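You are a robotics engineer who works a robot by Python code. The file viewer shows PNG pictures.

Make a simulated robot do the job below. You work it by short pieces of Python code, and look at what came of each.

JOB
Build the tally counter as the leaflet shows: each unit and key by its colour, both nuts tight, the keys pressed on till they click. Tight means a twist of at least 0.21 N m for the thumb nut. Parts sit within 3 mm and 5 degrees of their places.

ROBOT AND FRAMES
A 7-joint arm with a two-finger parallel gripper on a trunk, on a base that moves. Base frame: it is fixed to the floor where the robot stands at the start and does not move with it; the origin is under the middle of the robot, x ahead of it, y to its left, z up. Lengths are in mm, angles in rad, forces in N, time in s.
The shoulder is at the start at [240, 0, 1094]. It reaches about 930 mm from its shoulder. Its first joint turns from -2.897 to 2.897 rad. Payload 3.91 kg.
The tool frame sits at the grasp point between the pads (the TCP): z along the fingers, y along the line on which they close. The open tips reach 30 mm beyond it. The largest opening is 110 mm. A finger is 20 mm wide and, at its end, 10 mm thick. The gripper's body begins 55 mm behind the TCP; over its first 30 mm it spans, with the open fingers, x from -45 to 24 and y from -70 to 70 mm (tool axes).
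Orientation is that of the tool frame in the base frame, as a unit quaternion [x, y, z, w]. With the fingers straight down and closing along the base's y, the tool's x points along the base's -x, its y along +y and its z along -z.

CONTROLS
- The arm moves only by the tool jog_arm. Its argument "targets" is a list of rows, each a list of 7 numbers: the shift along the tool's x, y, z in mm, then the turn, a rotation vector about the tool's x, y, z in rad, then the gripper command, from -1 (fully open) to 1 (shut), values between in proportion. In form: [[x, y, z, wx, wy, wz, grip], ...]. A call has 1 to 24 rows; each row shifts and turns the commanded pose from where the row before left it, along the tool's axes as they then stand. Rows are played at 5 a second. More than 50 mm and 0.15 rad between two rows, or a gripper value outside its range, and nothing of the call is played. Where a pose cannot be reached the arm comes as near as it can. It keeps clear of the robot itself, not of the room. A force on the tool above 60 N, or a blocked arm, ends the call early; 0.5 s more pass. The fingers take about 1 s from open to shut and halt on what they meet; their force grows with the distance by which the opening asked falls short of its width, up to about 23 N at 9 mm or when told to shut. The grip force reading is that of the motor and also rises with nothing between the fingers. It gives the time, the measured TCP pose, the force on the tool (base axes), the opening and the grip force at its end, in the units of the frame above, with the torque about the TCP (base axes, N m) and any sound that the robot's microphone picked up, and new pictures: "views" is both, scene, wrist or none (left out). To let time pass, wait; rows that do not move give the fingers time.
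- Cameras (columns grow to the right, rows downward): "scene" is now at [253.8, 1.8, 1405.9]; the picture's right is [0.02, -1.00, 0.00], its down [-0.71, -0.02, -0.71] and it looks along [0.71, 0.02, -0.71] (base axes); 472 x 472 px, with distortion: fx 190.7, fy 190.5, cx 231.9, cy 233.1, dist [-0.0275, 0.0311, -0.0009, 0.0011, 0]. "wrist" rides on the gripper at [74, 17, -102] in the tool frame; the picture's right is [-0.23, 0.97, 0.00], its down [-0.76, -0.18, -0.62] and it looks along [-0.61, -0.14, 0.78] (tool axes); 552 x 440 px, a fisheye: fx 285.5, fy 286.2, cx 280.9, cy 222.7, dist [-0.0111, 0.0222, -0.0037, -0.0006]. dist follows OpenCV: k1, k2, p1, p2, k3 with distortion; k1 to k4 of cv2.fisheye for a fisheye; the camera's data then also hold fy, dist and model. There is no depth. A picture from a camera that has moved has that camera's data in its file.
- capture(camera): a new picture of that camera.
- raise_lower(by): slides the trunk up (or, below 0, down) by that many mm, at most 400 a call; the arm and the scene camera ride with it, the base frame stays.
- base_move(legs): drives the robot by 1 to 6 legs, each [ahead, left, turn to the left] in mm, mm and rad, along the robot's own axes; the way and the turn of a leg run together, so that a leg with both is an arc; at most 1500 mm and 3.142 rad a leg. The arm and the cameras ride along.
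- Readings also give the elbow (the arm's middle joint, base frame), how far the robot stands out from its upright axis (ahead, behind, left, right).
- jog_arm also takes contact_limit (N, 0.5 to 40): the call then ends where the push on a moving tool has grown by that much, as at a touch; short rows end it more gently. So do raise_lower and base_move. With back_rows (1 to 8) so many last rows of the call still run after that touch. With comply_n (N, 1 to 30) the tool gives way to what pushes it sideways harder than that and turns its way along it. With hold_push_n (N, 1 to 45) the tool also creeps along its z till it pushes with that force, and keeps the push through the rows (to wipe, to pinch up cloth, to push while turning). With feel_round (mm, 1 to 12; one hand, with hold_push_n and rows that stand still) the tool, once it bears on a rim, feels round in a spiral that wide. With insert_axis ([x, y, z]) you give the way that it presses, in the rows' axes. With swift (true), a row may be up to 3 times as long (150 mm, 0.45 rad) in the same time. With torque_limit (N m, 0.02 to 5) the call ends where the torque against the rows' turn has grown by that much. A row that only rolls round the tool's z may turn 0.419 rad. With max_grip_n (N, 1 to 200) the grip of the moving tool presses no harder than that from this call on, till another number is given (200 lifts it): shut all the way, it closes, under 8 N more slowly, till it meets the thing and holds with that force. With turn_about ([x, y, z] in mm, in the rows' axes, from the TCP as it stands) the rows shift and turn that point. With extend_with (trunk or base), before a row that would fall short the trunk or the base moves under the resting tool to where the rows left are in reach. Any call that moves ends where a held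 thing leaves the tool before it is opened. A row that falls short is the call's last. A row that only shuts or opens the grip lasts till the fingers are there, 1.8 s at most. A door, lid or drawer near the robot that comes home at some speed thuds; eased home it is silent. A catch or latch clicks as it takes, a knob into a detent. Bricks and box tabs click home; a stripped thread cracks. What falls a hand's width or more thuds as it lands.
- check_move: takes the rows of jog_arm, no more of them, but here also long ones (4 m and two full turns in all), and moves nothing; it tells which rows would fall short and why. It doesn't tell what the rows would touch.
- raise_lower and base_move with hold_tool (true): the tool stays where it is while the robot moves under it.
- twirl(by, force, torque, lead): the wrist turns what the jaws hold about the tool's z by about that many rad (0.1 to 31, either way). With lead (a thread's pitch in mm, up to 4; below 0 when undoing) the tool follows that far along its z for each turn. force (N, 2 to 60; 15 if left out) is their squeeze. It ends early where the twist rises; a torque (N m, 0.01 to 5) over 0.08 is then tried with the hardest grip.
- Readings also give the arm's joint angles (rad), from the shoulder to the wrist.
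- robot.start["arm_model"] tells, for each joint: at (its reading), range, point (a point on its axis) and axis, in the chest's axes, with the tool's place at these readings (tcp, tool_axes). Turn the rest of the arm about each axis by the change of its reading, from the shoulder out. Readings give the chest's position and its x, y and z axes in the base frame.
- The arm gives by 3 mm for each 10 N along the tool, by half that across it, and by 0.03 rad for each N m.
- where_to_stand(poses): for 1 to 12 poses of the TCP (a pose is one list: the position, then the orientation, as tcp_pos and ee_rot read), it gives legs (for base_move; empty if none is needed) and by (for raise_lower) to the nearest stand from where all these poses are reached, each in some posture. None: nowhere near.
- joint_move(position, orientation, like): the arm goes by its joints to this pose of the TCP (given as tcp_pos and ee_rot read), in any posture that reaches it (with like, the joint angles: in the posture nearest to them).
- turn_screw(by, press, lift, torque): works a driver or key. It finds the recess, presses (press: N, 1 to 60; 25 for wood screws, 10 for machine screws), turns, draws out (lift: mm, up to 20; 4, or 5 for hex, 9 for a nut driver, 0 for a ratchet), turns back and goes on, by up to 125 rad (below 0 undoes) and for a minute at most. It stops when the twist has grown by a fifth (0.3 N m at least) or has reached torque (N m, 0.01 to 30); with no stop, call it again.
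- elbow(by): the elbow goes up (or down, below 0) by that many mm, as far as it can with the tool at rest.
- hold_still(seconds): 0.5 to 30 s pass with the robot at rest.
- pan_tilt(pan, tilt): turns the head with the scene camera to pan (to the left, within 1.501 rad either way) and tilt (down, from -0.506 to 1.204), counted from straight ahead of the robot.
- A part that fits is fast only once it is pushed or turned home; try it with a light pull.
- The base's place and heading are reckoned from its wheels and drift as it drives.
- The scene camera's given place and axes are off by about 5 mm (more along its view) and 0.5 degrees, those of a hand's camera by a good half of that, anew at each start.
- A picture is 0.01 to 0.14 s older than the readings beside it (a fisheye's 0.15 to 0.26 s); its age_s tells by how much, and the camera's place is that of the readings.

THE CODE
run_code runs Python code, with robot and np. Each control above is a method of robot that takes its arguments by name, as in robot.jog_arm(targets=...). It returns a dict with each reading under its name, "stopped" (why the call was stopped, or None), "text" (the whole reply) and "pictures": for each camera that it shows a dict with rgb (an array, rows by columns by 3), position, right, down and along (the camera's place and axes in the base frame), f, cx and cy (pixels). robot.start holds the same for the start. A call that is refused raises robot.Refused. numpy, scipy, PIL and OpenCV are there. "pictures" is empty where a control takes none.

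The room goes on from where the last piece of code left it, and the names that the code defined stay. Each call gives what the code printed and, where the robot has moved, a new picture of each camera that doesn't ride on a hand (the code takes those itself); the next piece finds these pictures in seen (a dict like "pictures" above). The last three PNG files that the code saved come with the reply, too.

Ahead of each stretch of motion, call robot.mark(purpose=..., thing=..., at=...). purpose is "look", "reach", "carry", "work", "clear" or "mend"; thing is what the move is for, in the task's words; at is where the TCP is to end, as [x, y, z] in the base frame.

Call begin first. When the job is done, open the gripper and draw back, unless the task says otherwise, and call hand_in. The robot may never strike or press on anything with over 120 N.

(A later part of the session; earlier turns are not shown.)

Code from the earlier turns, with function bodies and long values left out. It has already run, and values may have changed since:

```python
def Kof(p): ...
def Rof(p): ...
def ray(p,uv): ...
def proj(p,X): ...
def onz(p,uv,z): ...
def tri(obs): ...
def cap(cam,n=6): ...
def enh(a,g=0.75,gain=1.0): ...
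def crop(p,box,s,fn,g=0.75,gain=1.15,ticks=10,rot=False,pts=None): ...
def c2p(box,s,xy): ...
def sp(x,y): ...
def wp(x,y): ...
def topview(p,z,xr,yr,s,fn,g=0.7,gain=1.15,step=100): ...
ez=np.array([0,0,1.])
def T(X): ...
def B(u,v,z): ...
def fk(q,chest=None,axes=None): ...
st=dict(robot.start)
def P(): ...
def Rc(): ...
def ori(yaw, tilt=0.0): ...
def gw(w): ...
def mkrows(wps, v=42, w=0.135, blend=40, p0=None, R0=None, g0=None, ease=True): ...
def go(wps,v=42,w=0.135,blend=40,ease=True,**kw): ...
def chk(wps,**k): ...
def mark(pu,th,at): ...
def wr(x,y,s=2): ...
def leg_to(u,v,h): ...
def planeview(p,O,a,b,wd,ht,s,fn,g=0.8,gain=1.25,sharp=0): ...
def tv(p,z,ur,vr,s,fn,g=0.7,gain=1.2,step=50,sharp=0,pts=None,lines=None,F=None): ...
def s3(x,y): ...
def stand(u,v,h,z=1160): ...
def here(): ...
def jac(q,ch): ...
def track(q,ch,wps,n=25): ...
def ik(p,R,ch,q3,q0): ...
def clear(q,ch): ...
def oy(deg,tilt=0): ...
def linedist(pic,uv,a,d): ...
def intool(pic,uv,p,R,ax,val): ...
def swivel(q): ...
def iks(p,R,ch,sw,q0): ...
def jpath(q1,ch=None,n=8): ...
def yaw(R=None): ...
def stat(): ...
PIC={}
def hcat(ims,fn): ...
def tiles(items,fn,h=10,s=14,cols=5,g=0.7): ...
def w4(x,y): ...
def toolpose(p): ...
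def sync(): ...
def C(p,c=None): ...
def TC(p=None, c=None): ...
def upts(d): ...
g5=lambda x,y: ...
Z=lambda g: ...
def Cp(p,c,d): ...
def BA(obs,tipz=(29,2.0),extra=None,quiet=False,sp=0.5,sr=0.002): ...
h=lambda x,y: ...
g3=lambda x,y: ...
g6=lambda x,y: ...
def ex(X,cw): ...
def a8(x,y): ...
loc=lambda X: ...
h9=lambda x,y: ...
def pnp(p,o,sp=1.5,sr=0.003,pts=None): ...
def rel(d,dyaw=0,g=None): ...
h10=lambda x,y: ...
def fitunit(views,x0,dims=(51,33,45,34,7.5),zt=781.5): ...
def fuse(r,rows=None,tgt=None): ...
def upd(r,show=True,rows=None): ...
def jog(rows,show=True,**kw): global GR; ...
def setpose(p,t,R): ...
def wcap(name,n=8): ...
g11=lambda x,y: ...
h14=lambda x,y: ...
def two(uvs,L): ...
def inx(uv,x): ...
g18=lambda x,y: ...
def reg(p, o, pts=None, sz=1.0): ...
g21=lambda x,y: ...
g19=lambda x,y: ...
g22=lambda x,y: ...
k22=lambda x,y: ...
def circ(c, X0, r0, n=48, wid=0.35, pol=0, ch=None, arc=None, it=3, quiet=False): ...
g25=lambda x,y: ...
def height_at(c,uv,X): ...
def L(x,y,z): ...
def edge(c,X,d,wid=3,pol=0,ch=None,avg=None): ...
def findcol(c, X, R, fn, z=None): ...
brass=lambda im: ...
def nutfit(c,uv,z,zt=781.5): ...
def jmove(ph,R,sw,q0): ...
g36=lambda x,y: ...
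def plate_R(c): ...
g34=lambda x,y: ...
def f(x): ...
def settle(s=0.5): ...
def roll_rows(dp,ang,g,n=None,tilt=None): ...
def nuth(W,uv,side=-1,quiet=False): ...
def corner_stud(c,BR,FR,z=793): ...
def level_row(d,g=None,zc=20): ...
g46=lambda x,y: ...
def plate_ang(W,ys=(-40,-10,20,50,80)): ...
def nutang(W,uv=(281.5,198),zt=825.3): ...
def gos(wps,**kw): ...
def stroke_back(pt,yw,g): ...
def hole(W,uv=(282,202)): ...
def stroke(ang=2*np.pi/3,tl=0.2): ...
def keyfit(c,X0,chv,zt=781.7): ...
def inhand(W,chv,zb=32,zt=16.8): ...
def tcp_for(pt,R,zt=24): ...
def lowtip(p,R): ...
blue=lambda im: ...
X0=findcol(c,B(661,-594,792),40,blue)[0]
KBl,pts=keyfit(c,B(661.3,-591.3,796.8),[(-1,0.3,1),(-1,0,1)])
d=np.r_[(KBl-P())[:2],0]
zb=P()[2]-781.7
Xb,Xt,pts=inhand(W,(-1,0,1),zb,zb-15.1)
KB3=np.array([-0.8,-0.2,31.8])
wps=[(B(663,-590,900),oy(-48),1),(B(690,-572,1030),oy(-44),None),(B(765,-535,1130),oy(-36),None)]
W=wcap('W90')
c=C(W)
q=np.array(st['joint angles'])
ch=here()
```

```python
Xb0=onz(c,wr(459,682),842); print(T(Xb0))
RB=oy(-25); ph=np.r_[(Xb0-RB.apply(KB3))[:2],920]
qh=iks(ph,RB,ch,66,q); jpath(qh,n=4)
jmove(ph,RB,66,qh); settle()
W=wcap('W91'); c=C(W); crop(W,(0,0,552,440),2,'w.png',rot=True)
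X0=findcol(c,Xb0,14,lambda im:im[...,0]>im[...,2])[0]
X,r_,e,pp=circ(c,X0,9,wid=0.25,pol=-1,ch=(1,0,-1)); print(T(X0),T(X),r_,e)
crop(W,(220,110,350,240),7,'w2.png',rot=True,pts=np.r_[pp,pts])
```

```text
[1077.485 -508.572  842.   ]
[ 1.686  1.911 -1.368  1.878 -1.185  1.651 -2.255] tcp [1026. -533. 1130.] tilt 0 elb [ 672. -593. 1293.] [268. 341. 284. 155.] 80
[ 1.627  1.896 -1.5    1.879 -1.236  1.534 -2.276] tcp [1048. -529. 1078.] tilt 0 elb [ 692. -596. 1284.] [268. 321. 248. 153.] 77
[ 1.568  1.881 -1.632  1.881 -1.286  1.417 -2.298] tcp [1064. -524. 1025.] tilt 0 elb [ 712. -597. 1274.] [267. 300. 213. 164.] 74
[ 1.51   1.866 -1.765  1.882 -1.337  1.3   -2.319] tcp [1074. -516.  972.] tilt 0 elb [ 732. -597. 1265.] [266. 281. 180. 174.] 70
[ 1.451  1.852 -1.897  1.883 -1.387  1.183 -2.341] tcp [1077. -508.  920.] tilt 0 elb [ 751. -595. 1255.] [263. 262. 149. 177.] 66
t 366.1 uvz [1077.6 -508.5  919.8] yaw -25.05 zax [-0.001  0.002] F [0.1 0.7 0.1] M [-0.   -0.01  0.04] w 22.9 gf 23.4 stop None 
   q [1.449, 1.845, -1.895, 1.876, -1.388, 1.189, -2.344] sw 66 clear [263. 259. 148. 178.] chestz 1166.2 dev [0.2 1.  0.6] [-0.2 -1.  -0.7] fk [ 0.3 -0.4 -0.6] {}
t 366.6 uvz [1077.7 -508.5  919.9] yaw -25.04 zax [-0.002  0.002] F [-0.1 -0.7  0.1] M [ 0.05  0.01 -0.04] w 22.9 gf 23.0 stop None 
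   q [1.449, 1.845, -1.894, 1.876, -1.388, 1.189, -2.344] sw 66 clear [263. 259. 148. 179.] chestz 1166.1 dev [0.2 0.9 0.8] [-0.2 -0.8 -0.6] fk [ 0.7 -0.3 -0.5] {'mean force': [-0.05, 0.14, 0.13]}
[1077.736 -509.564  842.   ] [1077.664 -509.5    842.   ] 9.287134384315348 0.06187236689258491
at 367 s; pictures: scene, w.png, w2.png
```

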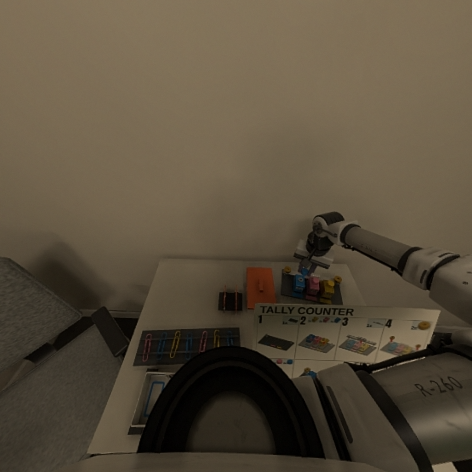

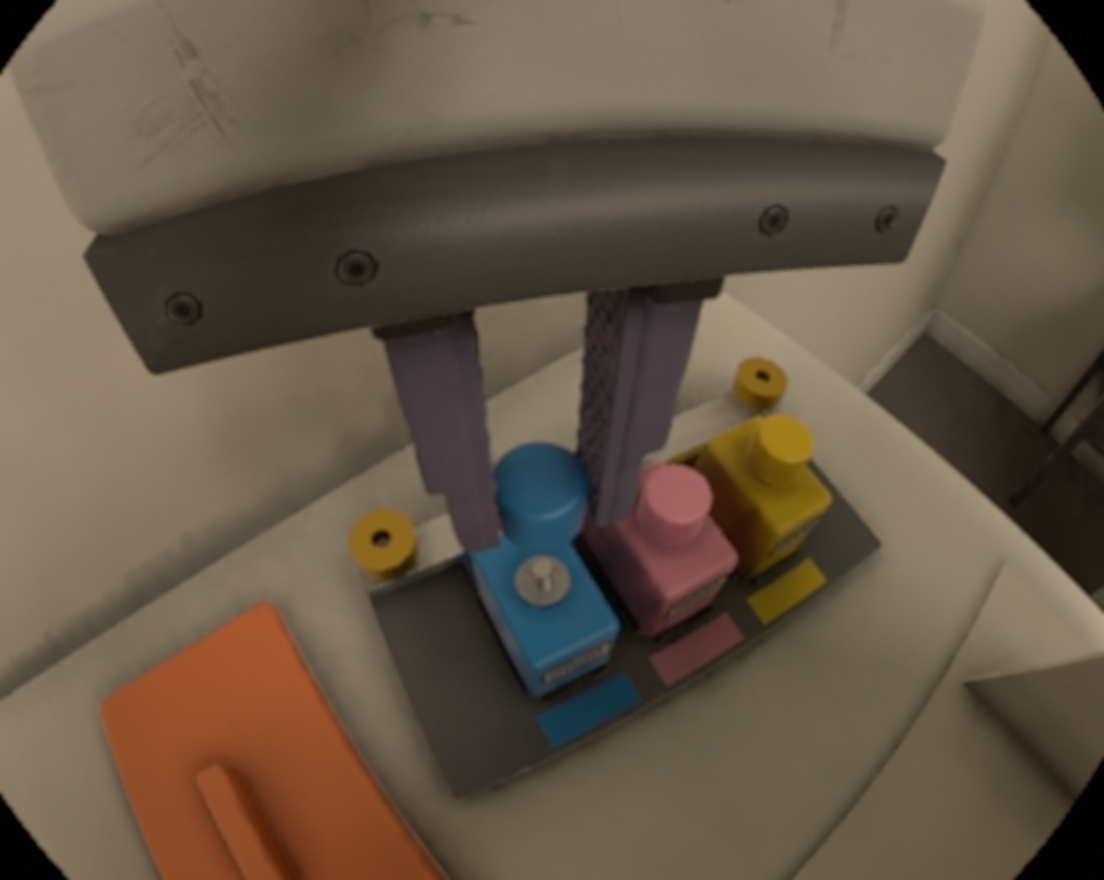

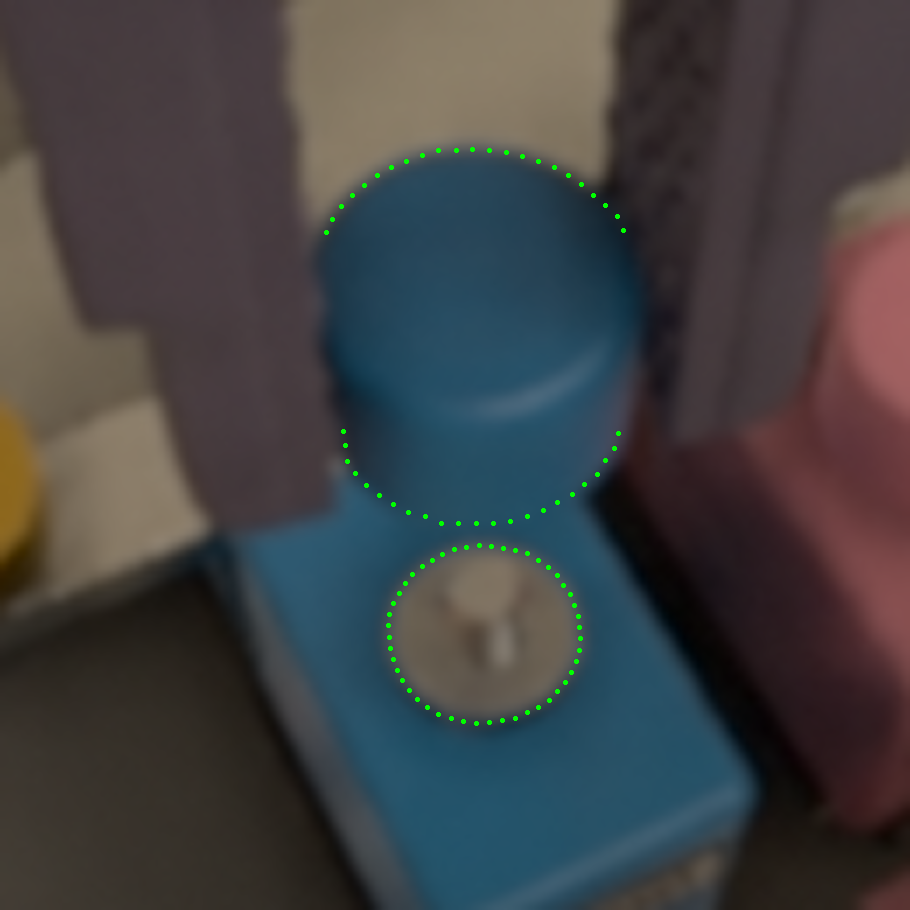

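```python
SB=np.r_[X[:2],851.3]; pt0=SB-RB.apply(KB3)
gos([(pt0+[0,0,20],RB,1),(pt0+[0,0,5],RB,1)],v=20,blend=8)
d=SB-P()-Rc().apply(KB3); print(T(d))
mark('work','blue key',pt0-[0,0,9])
rows=[rel([d[0],d[1],d[2]+2.5])]+[rel([0,0,-1.7])]*8
r=jog(rows,contact_limit=9); print(r.get('heard')); print(T(P()+Rc().apply(KB3)))
W=wcap('W92'); c=C(W); crop(W,(220,110,350,240),7,'w2.png',rot=True,pts=pts)
```

```text
t 367.9 uvz [1076.9 -508.8  888. ] yaw -25.01 zax [-0.     0.001] F [-0.2  0.3  0.3] M [-0.02 -0.02  0.02] w 22.9 gf 23.2 stop None 
   q [1.433, 1.799, -1.946, 1.864, -1.442, 1.152, -2.33] sw 66 clear [261. 242. 124. 177.] chestz 1166.1 dev [-0.5  0.5 -0.9] [0.2 0.2 0.4] fk [ 0.2 -0.2 -0.6] {"joints allow a turn about the tool's z of": [4.363, -0.698]}
[ 0.114 -0.241 -4.859]
t 370.0 uvz [1076.8 -509.   872.9] yaw -25.01 zax [-0.     0.001] F [-0.8 -0.2  4.1] M [ 0.   -0.02 -0.01] w 22.9 gf 22.9 stop None 
   q [1.422, 1.778, -1.969, 1.855, -1.466, 1.134, -2.325] sw 66 clear [259. 233. 114. 178.] chestz 1166.3 dev [0.  0.2 2.6] [-1.1 -0.1  0.8] fk [1.  1.  0.7] {"joints allow a turn about the tool's z of": [5.411, -0.698], 'heard': 'snap'}
snap
[1077.396 -509.481  841.052]
at 370 s; pictures: scene, w2.png
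```

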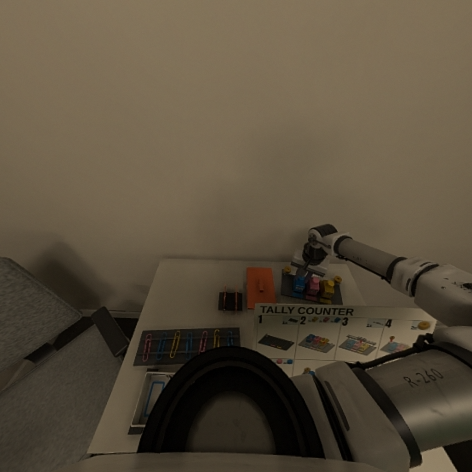

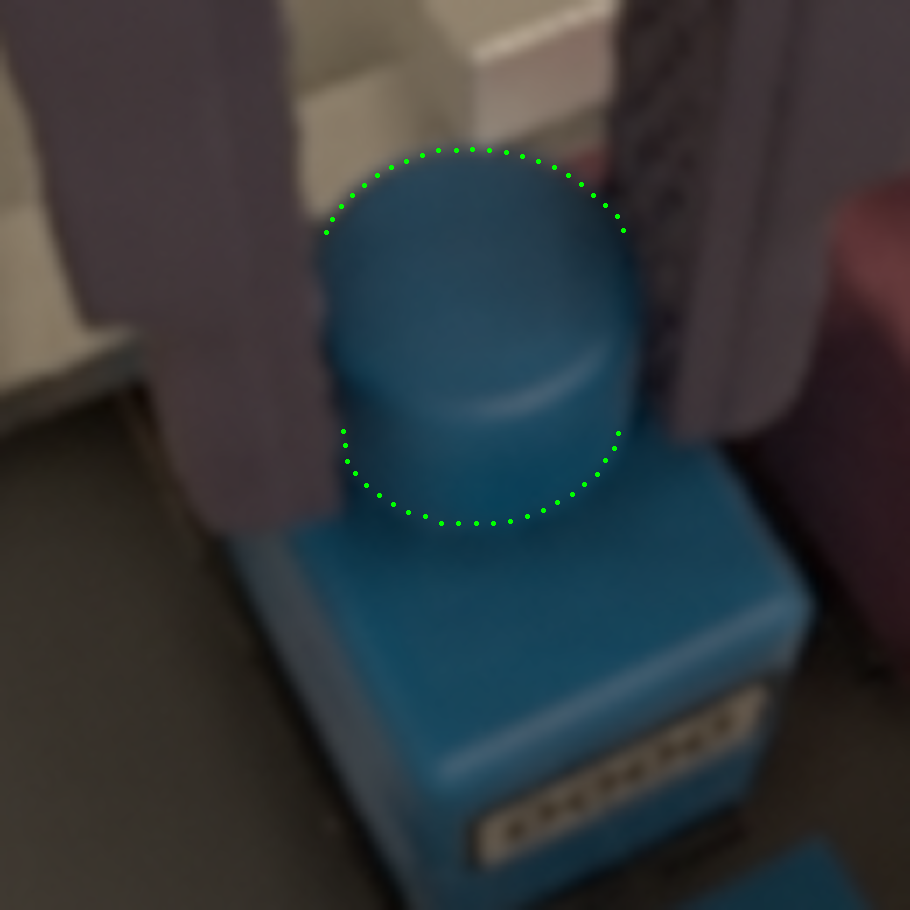

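```python
r=jog([rel([0,0,1.55])]*3+[Z(1),Z(1)])
```

```text
t 371.0 uvz [1076.7 -508.8  876.6] yaw -25.0 zax [-0.001  0.001] F [ 1.6 -0.  -4.6] M [0.11 0.   0.05] w 22.9 gf 23.2 stop None 
   q [1.422, 1.782, -1.969, 1.859, -1.468, 1.136, -2.321] sw 66 clear [258. 234. 115. 178.] chestz 1166.0 dev [ 0.4  1.3 -1.6] [-0.7 -0.4 -2.6] fk [ 0.8  0.6 -2.8] {'mean force': [0.62, 0.44, -4.2], "joints allow a turn about the tool's z of": [5.411, -0.698]}
at 371 s; pictures: scene
```

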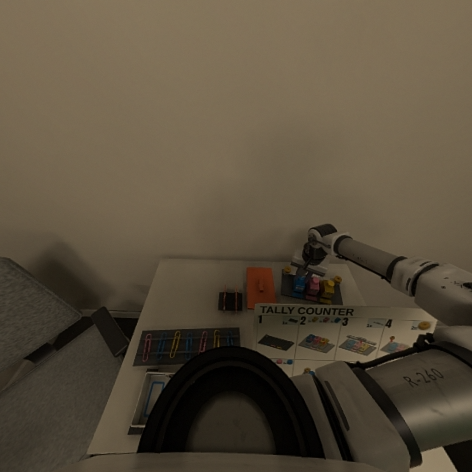

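```python
pe=B(1060,-520,1030)
mark('clear','blue key',pe)
jog([rel([0,0,-1],g=gw(38))],show=False)
gos([(np.r_[P()[:2],950],Rc(),gw(38)),(pe,oy(-15),gw(90))])
W=wcap('W93'); c=C(W); crop(W,(0,0,552,440),2,'w.png',rot=True)
S=cap('scene'); crop(S,(110,230,472,472),3,'s.png',ticks=0)
tv(c,838,(960,1190),(-730,-420),3.5,'t.png',sharp=1)
```

```text
t 373.3 uvz [1059.3 -520.4 1030.3] yaw -15.15 zax [ 0.003 -0.004] F [-0.2 -0.3 -0.8] M [-0.01 -0.01  0.  ] w 90.1 gf 0.0 stop None 
   q [1.581, 1.878, -1.592, 1.899, -1.292, 1.452, -2.564] sw 75 clear [264. 298. 213. 159.] chestz 1158.4 dev [-0.2 -0.2  0.7] [-0.8 -0.4 -0.3] fk [ 0.2  1.1 -0.6] {"joints allow a turn about the tool's z of": [0.873, -0.349]}
at 373 s; pictures: scene, w.png, s.png, t.png
```

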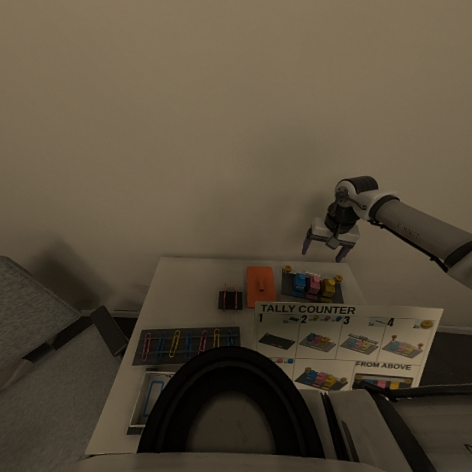

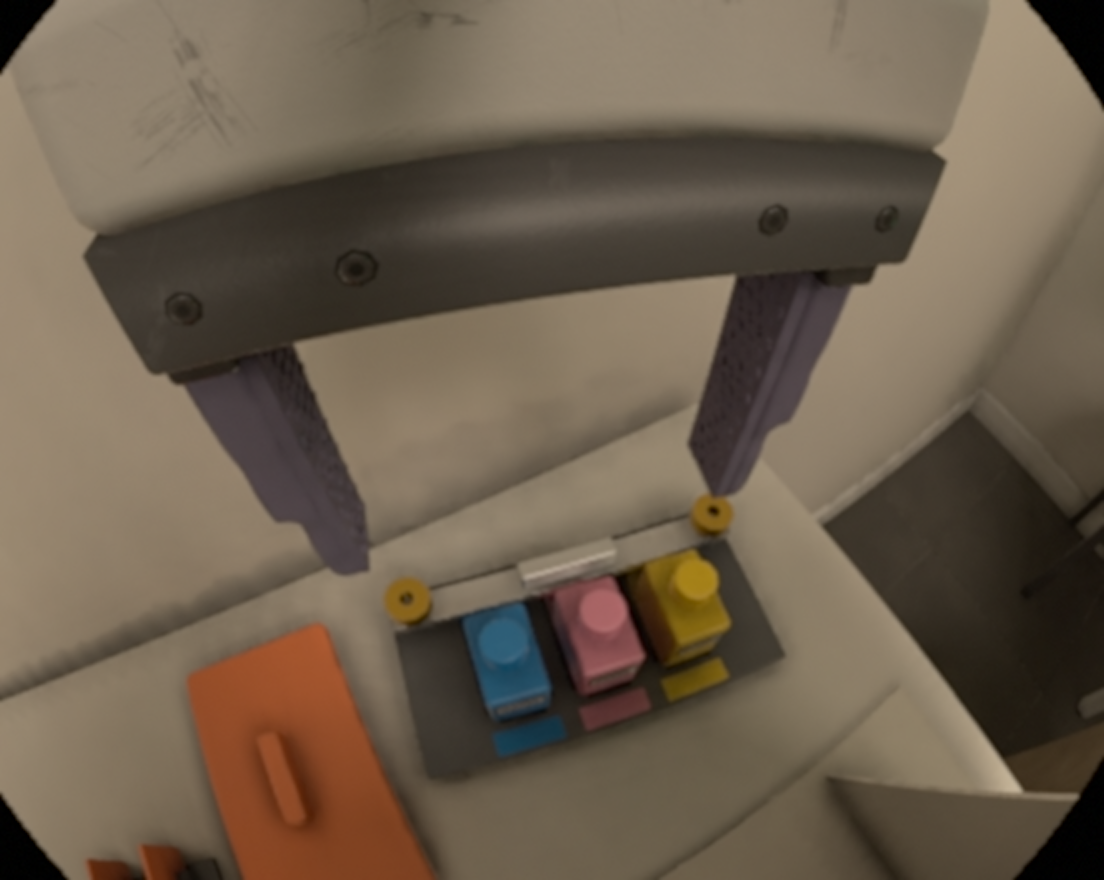

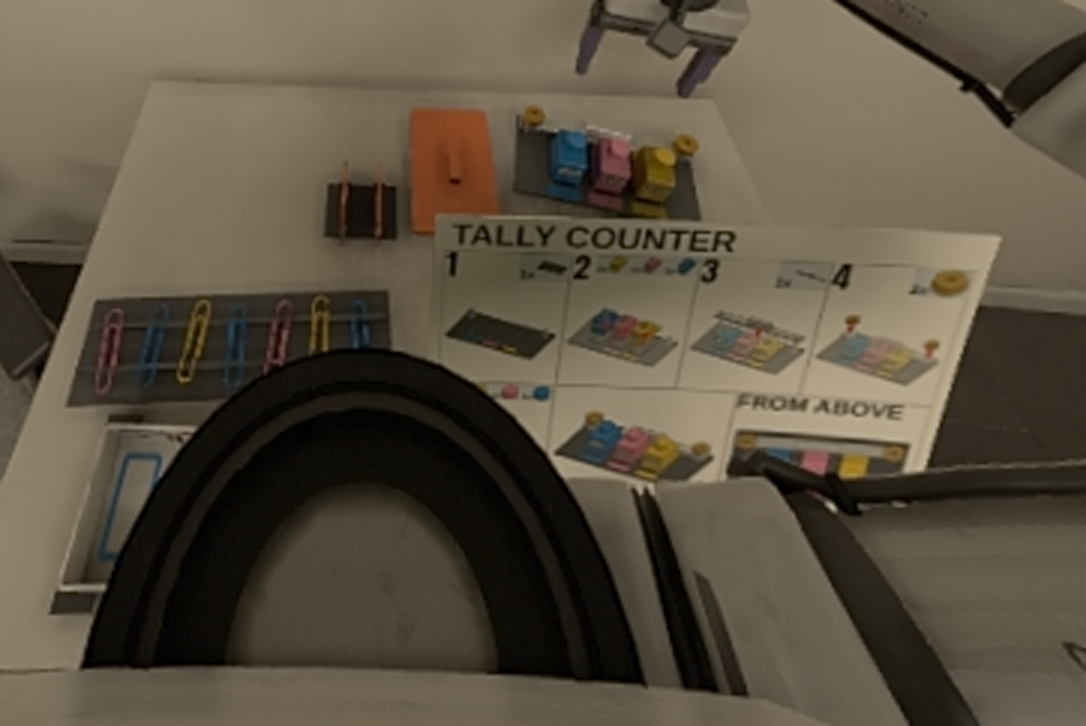

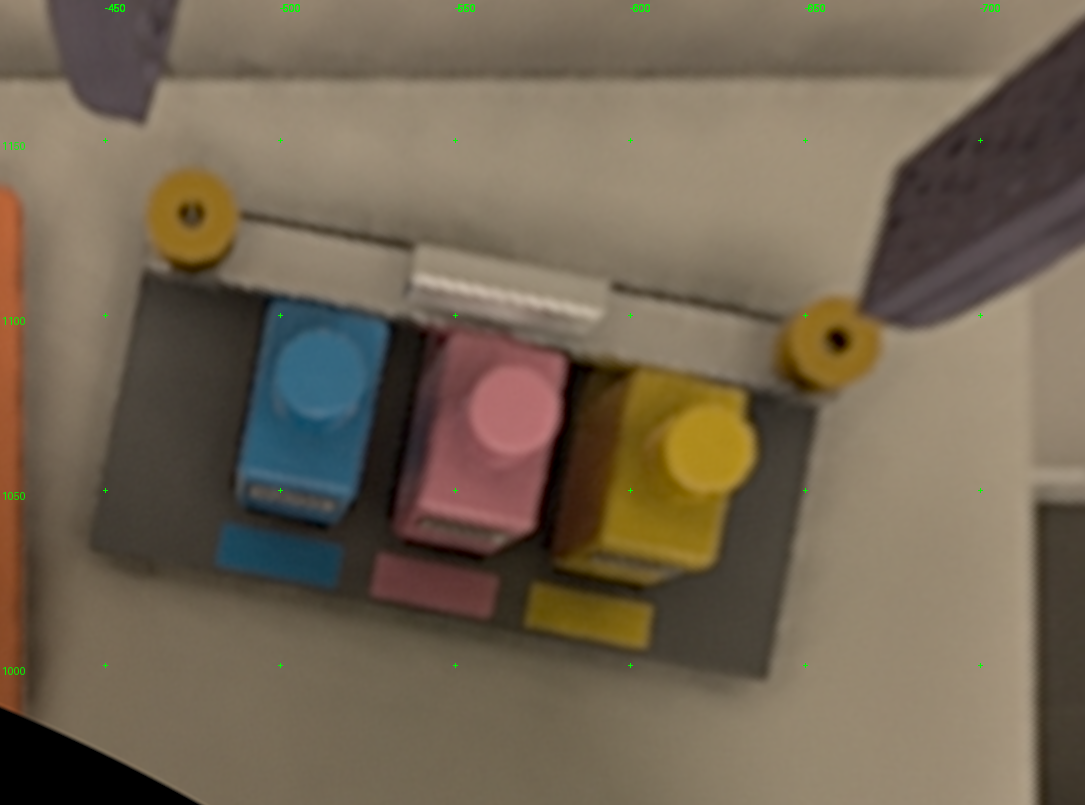

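```python
c1=C(PIC['W91'])
def nut(cc,xy): return circ(cc,onz(cc,wr(*xy),825.3),4.1,pol=1,wid=0.35,ch=(1,0,-1))[0]
for cc,a,b,ks in [(c,(407,599),(714,511),dict(blue=(505,640),pink=(604,610),yellow=(695,579))),(c1,(381,539),(763,376),dict(pink=(676,494),yellow=(784,441)))]:
    NL,NR=nut(cc,a),nut(cc,b); m=(NL+NR)/2; y_=(NL-NR)/np.linalg.norm(NL-NR); x_=np.cross(y_,ez); print('nut spacing',np.linalg.norm(NL-NR).round(1),'axis deg',np.degrees(np.arctan2(T(x_)[1],T(x_)[0])).round(1))
    for k,xy in ks.items():
        X_,r_,e,_=circ(cc,onz(cc,wr(*xy),857.5),11.5,wid=0.18); print('  ',k,((X_-m)@x_).round(1),((X_-m)@y_).round(1),round(r_,1))
for a,b in [((407,599),(381,539)),((714,511),(763,376))]:
    print(T(tri([(c,proj(c,nut(c,a))),(c1,proj(c1,nut(c1,b)))])[0]))
crop(PIC['W86'],(255,75,345,195),8,'l.png',rot=True)
```

```text
nut spacing 195.9 axis deg -11.0
   blue -49.5 52.1 12.0
   pink -49.2 -0.2 11.8
   yellow -49.3 -53.6 11.9
nut spacing 194.5 axis deg -11.2
   pink -48.9 -0.5 11.7
   yellow -49.7 -52.5 10.9
[1132.765 -474.454  828.8  ]
[1097.896 -667.912  823.081]
at 373 s; pictures: l.png
```

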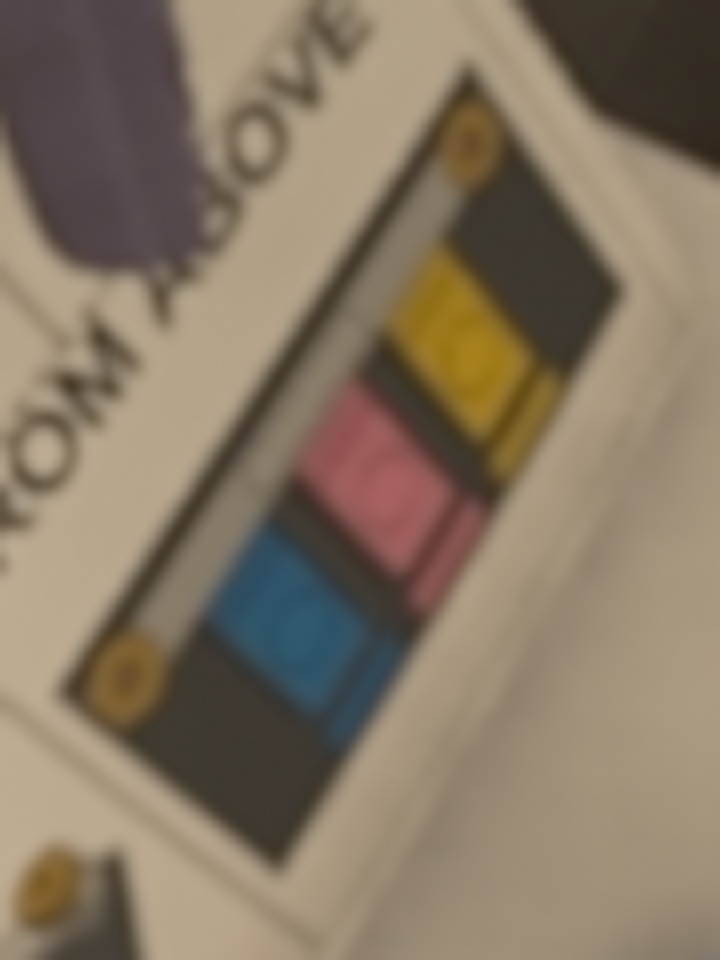

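Request:
hand_in()

```text
Handed in.
```

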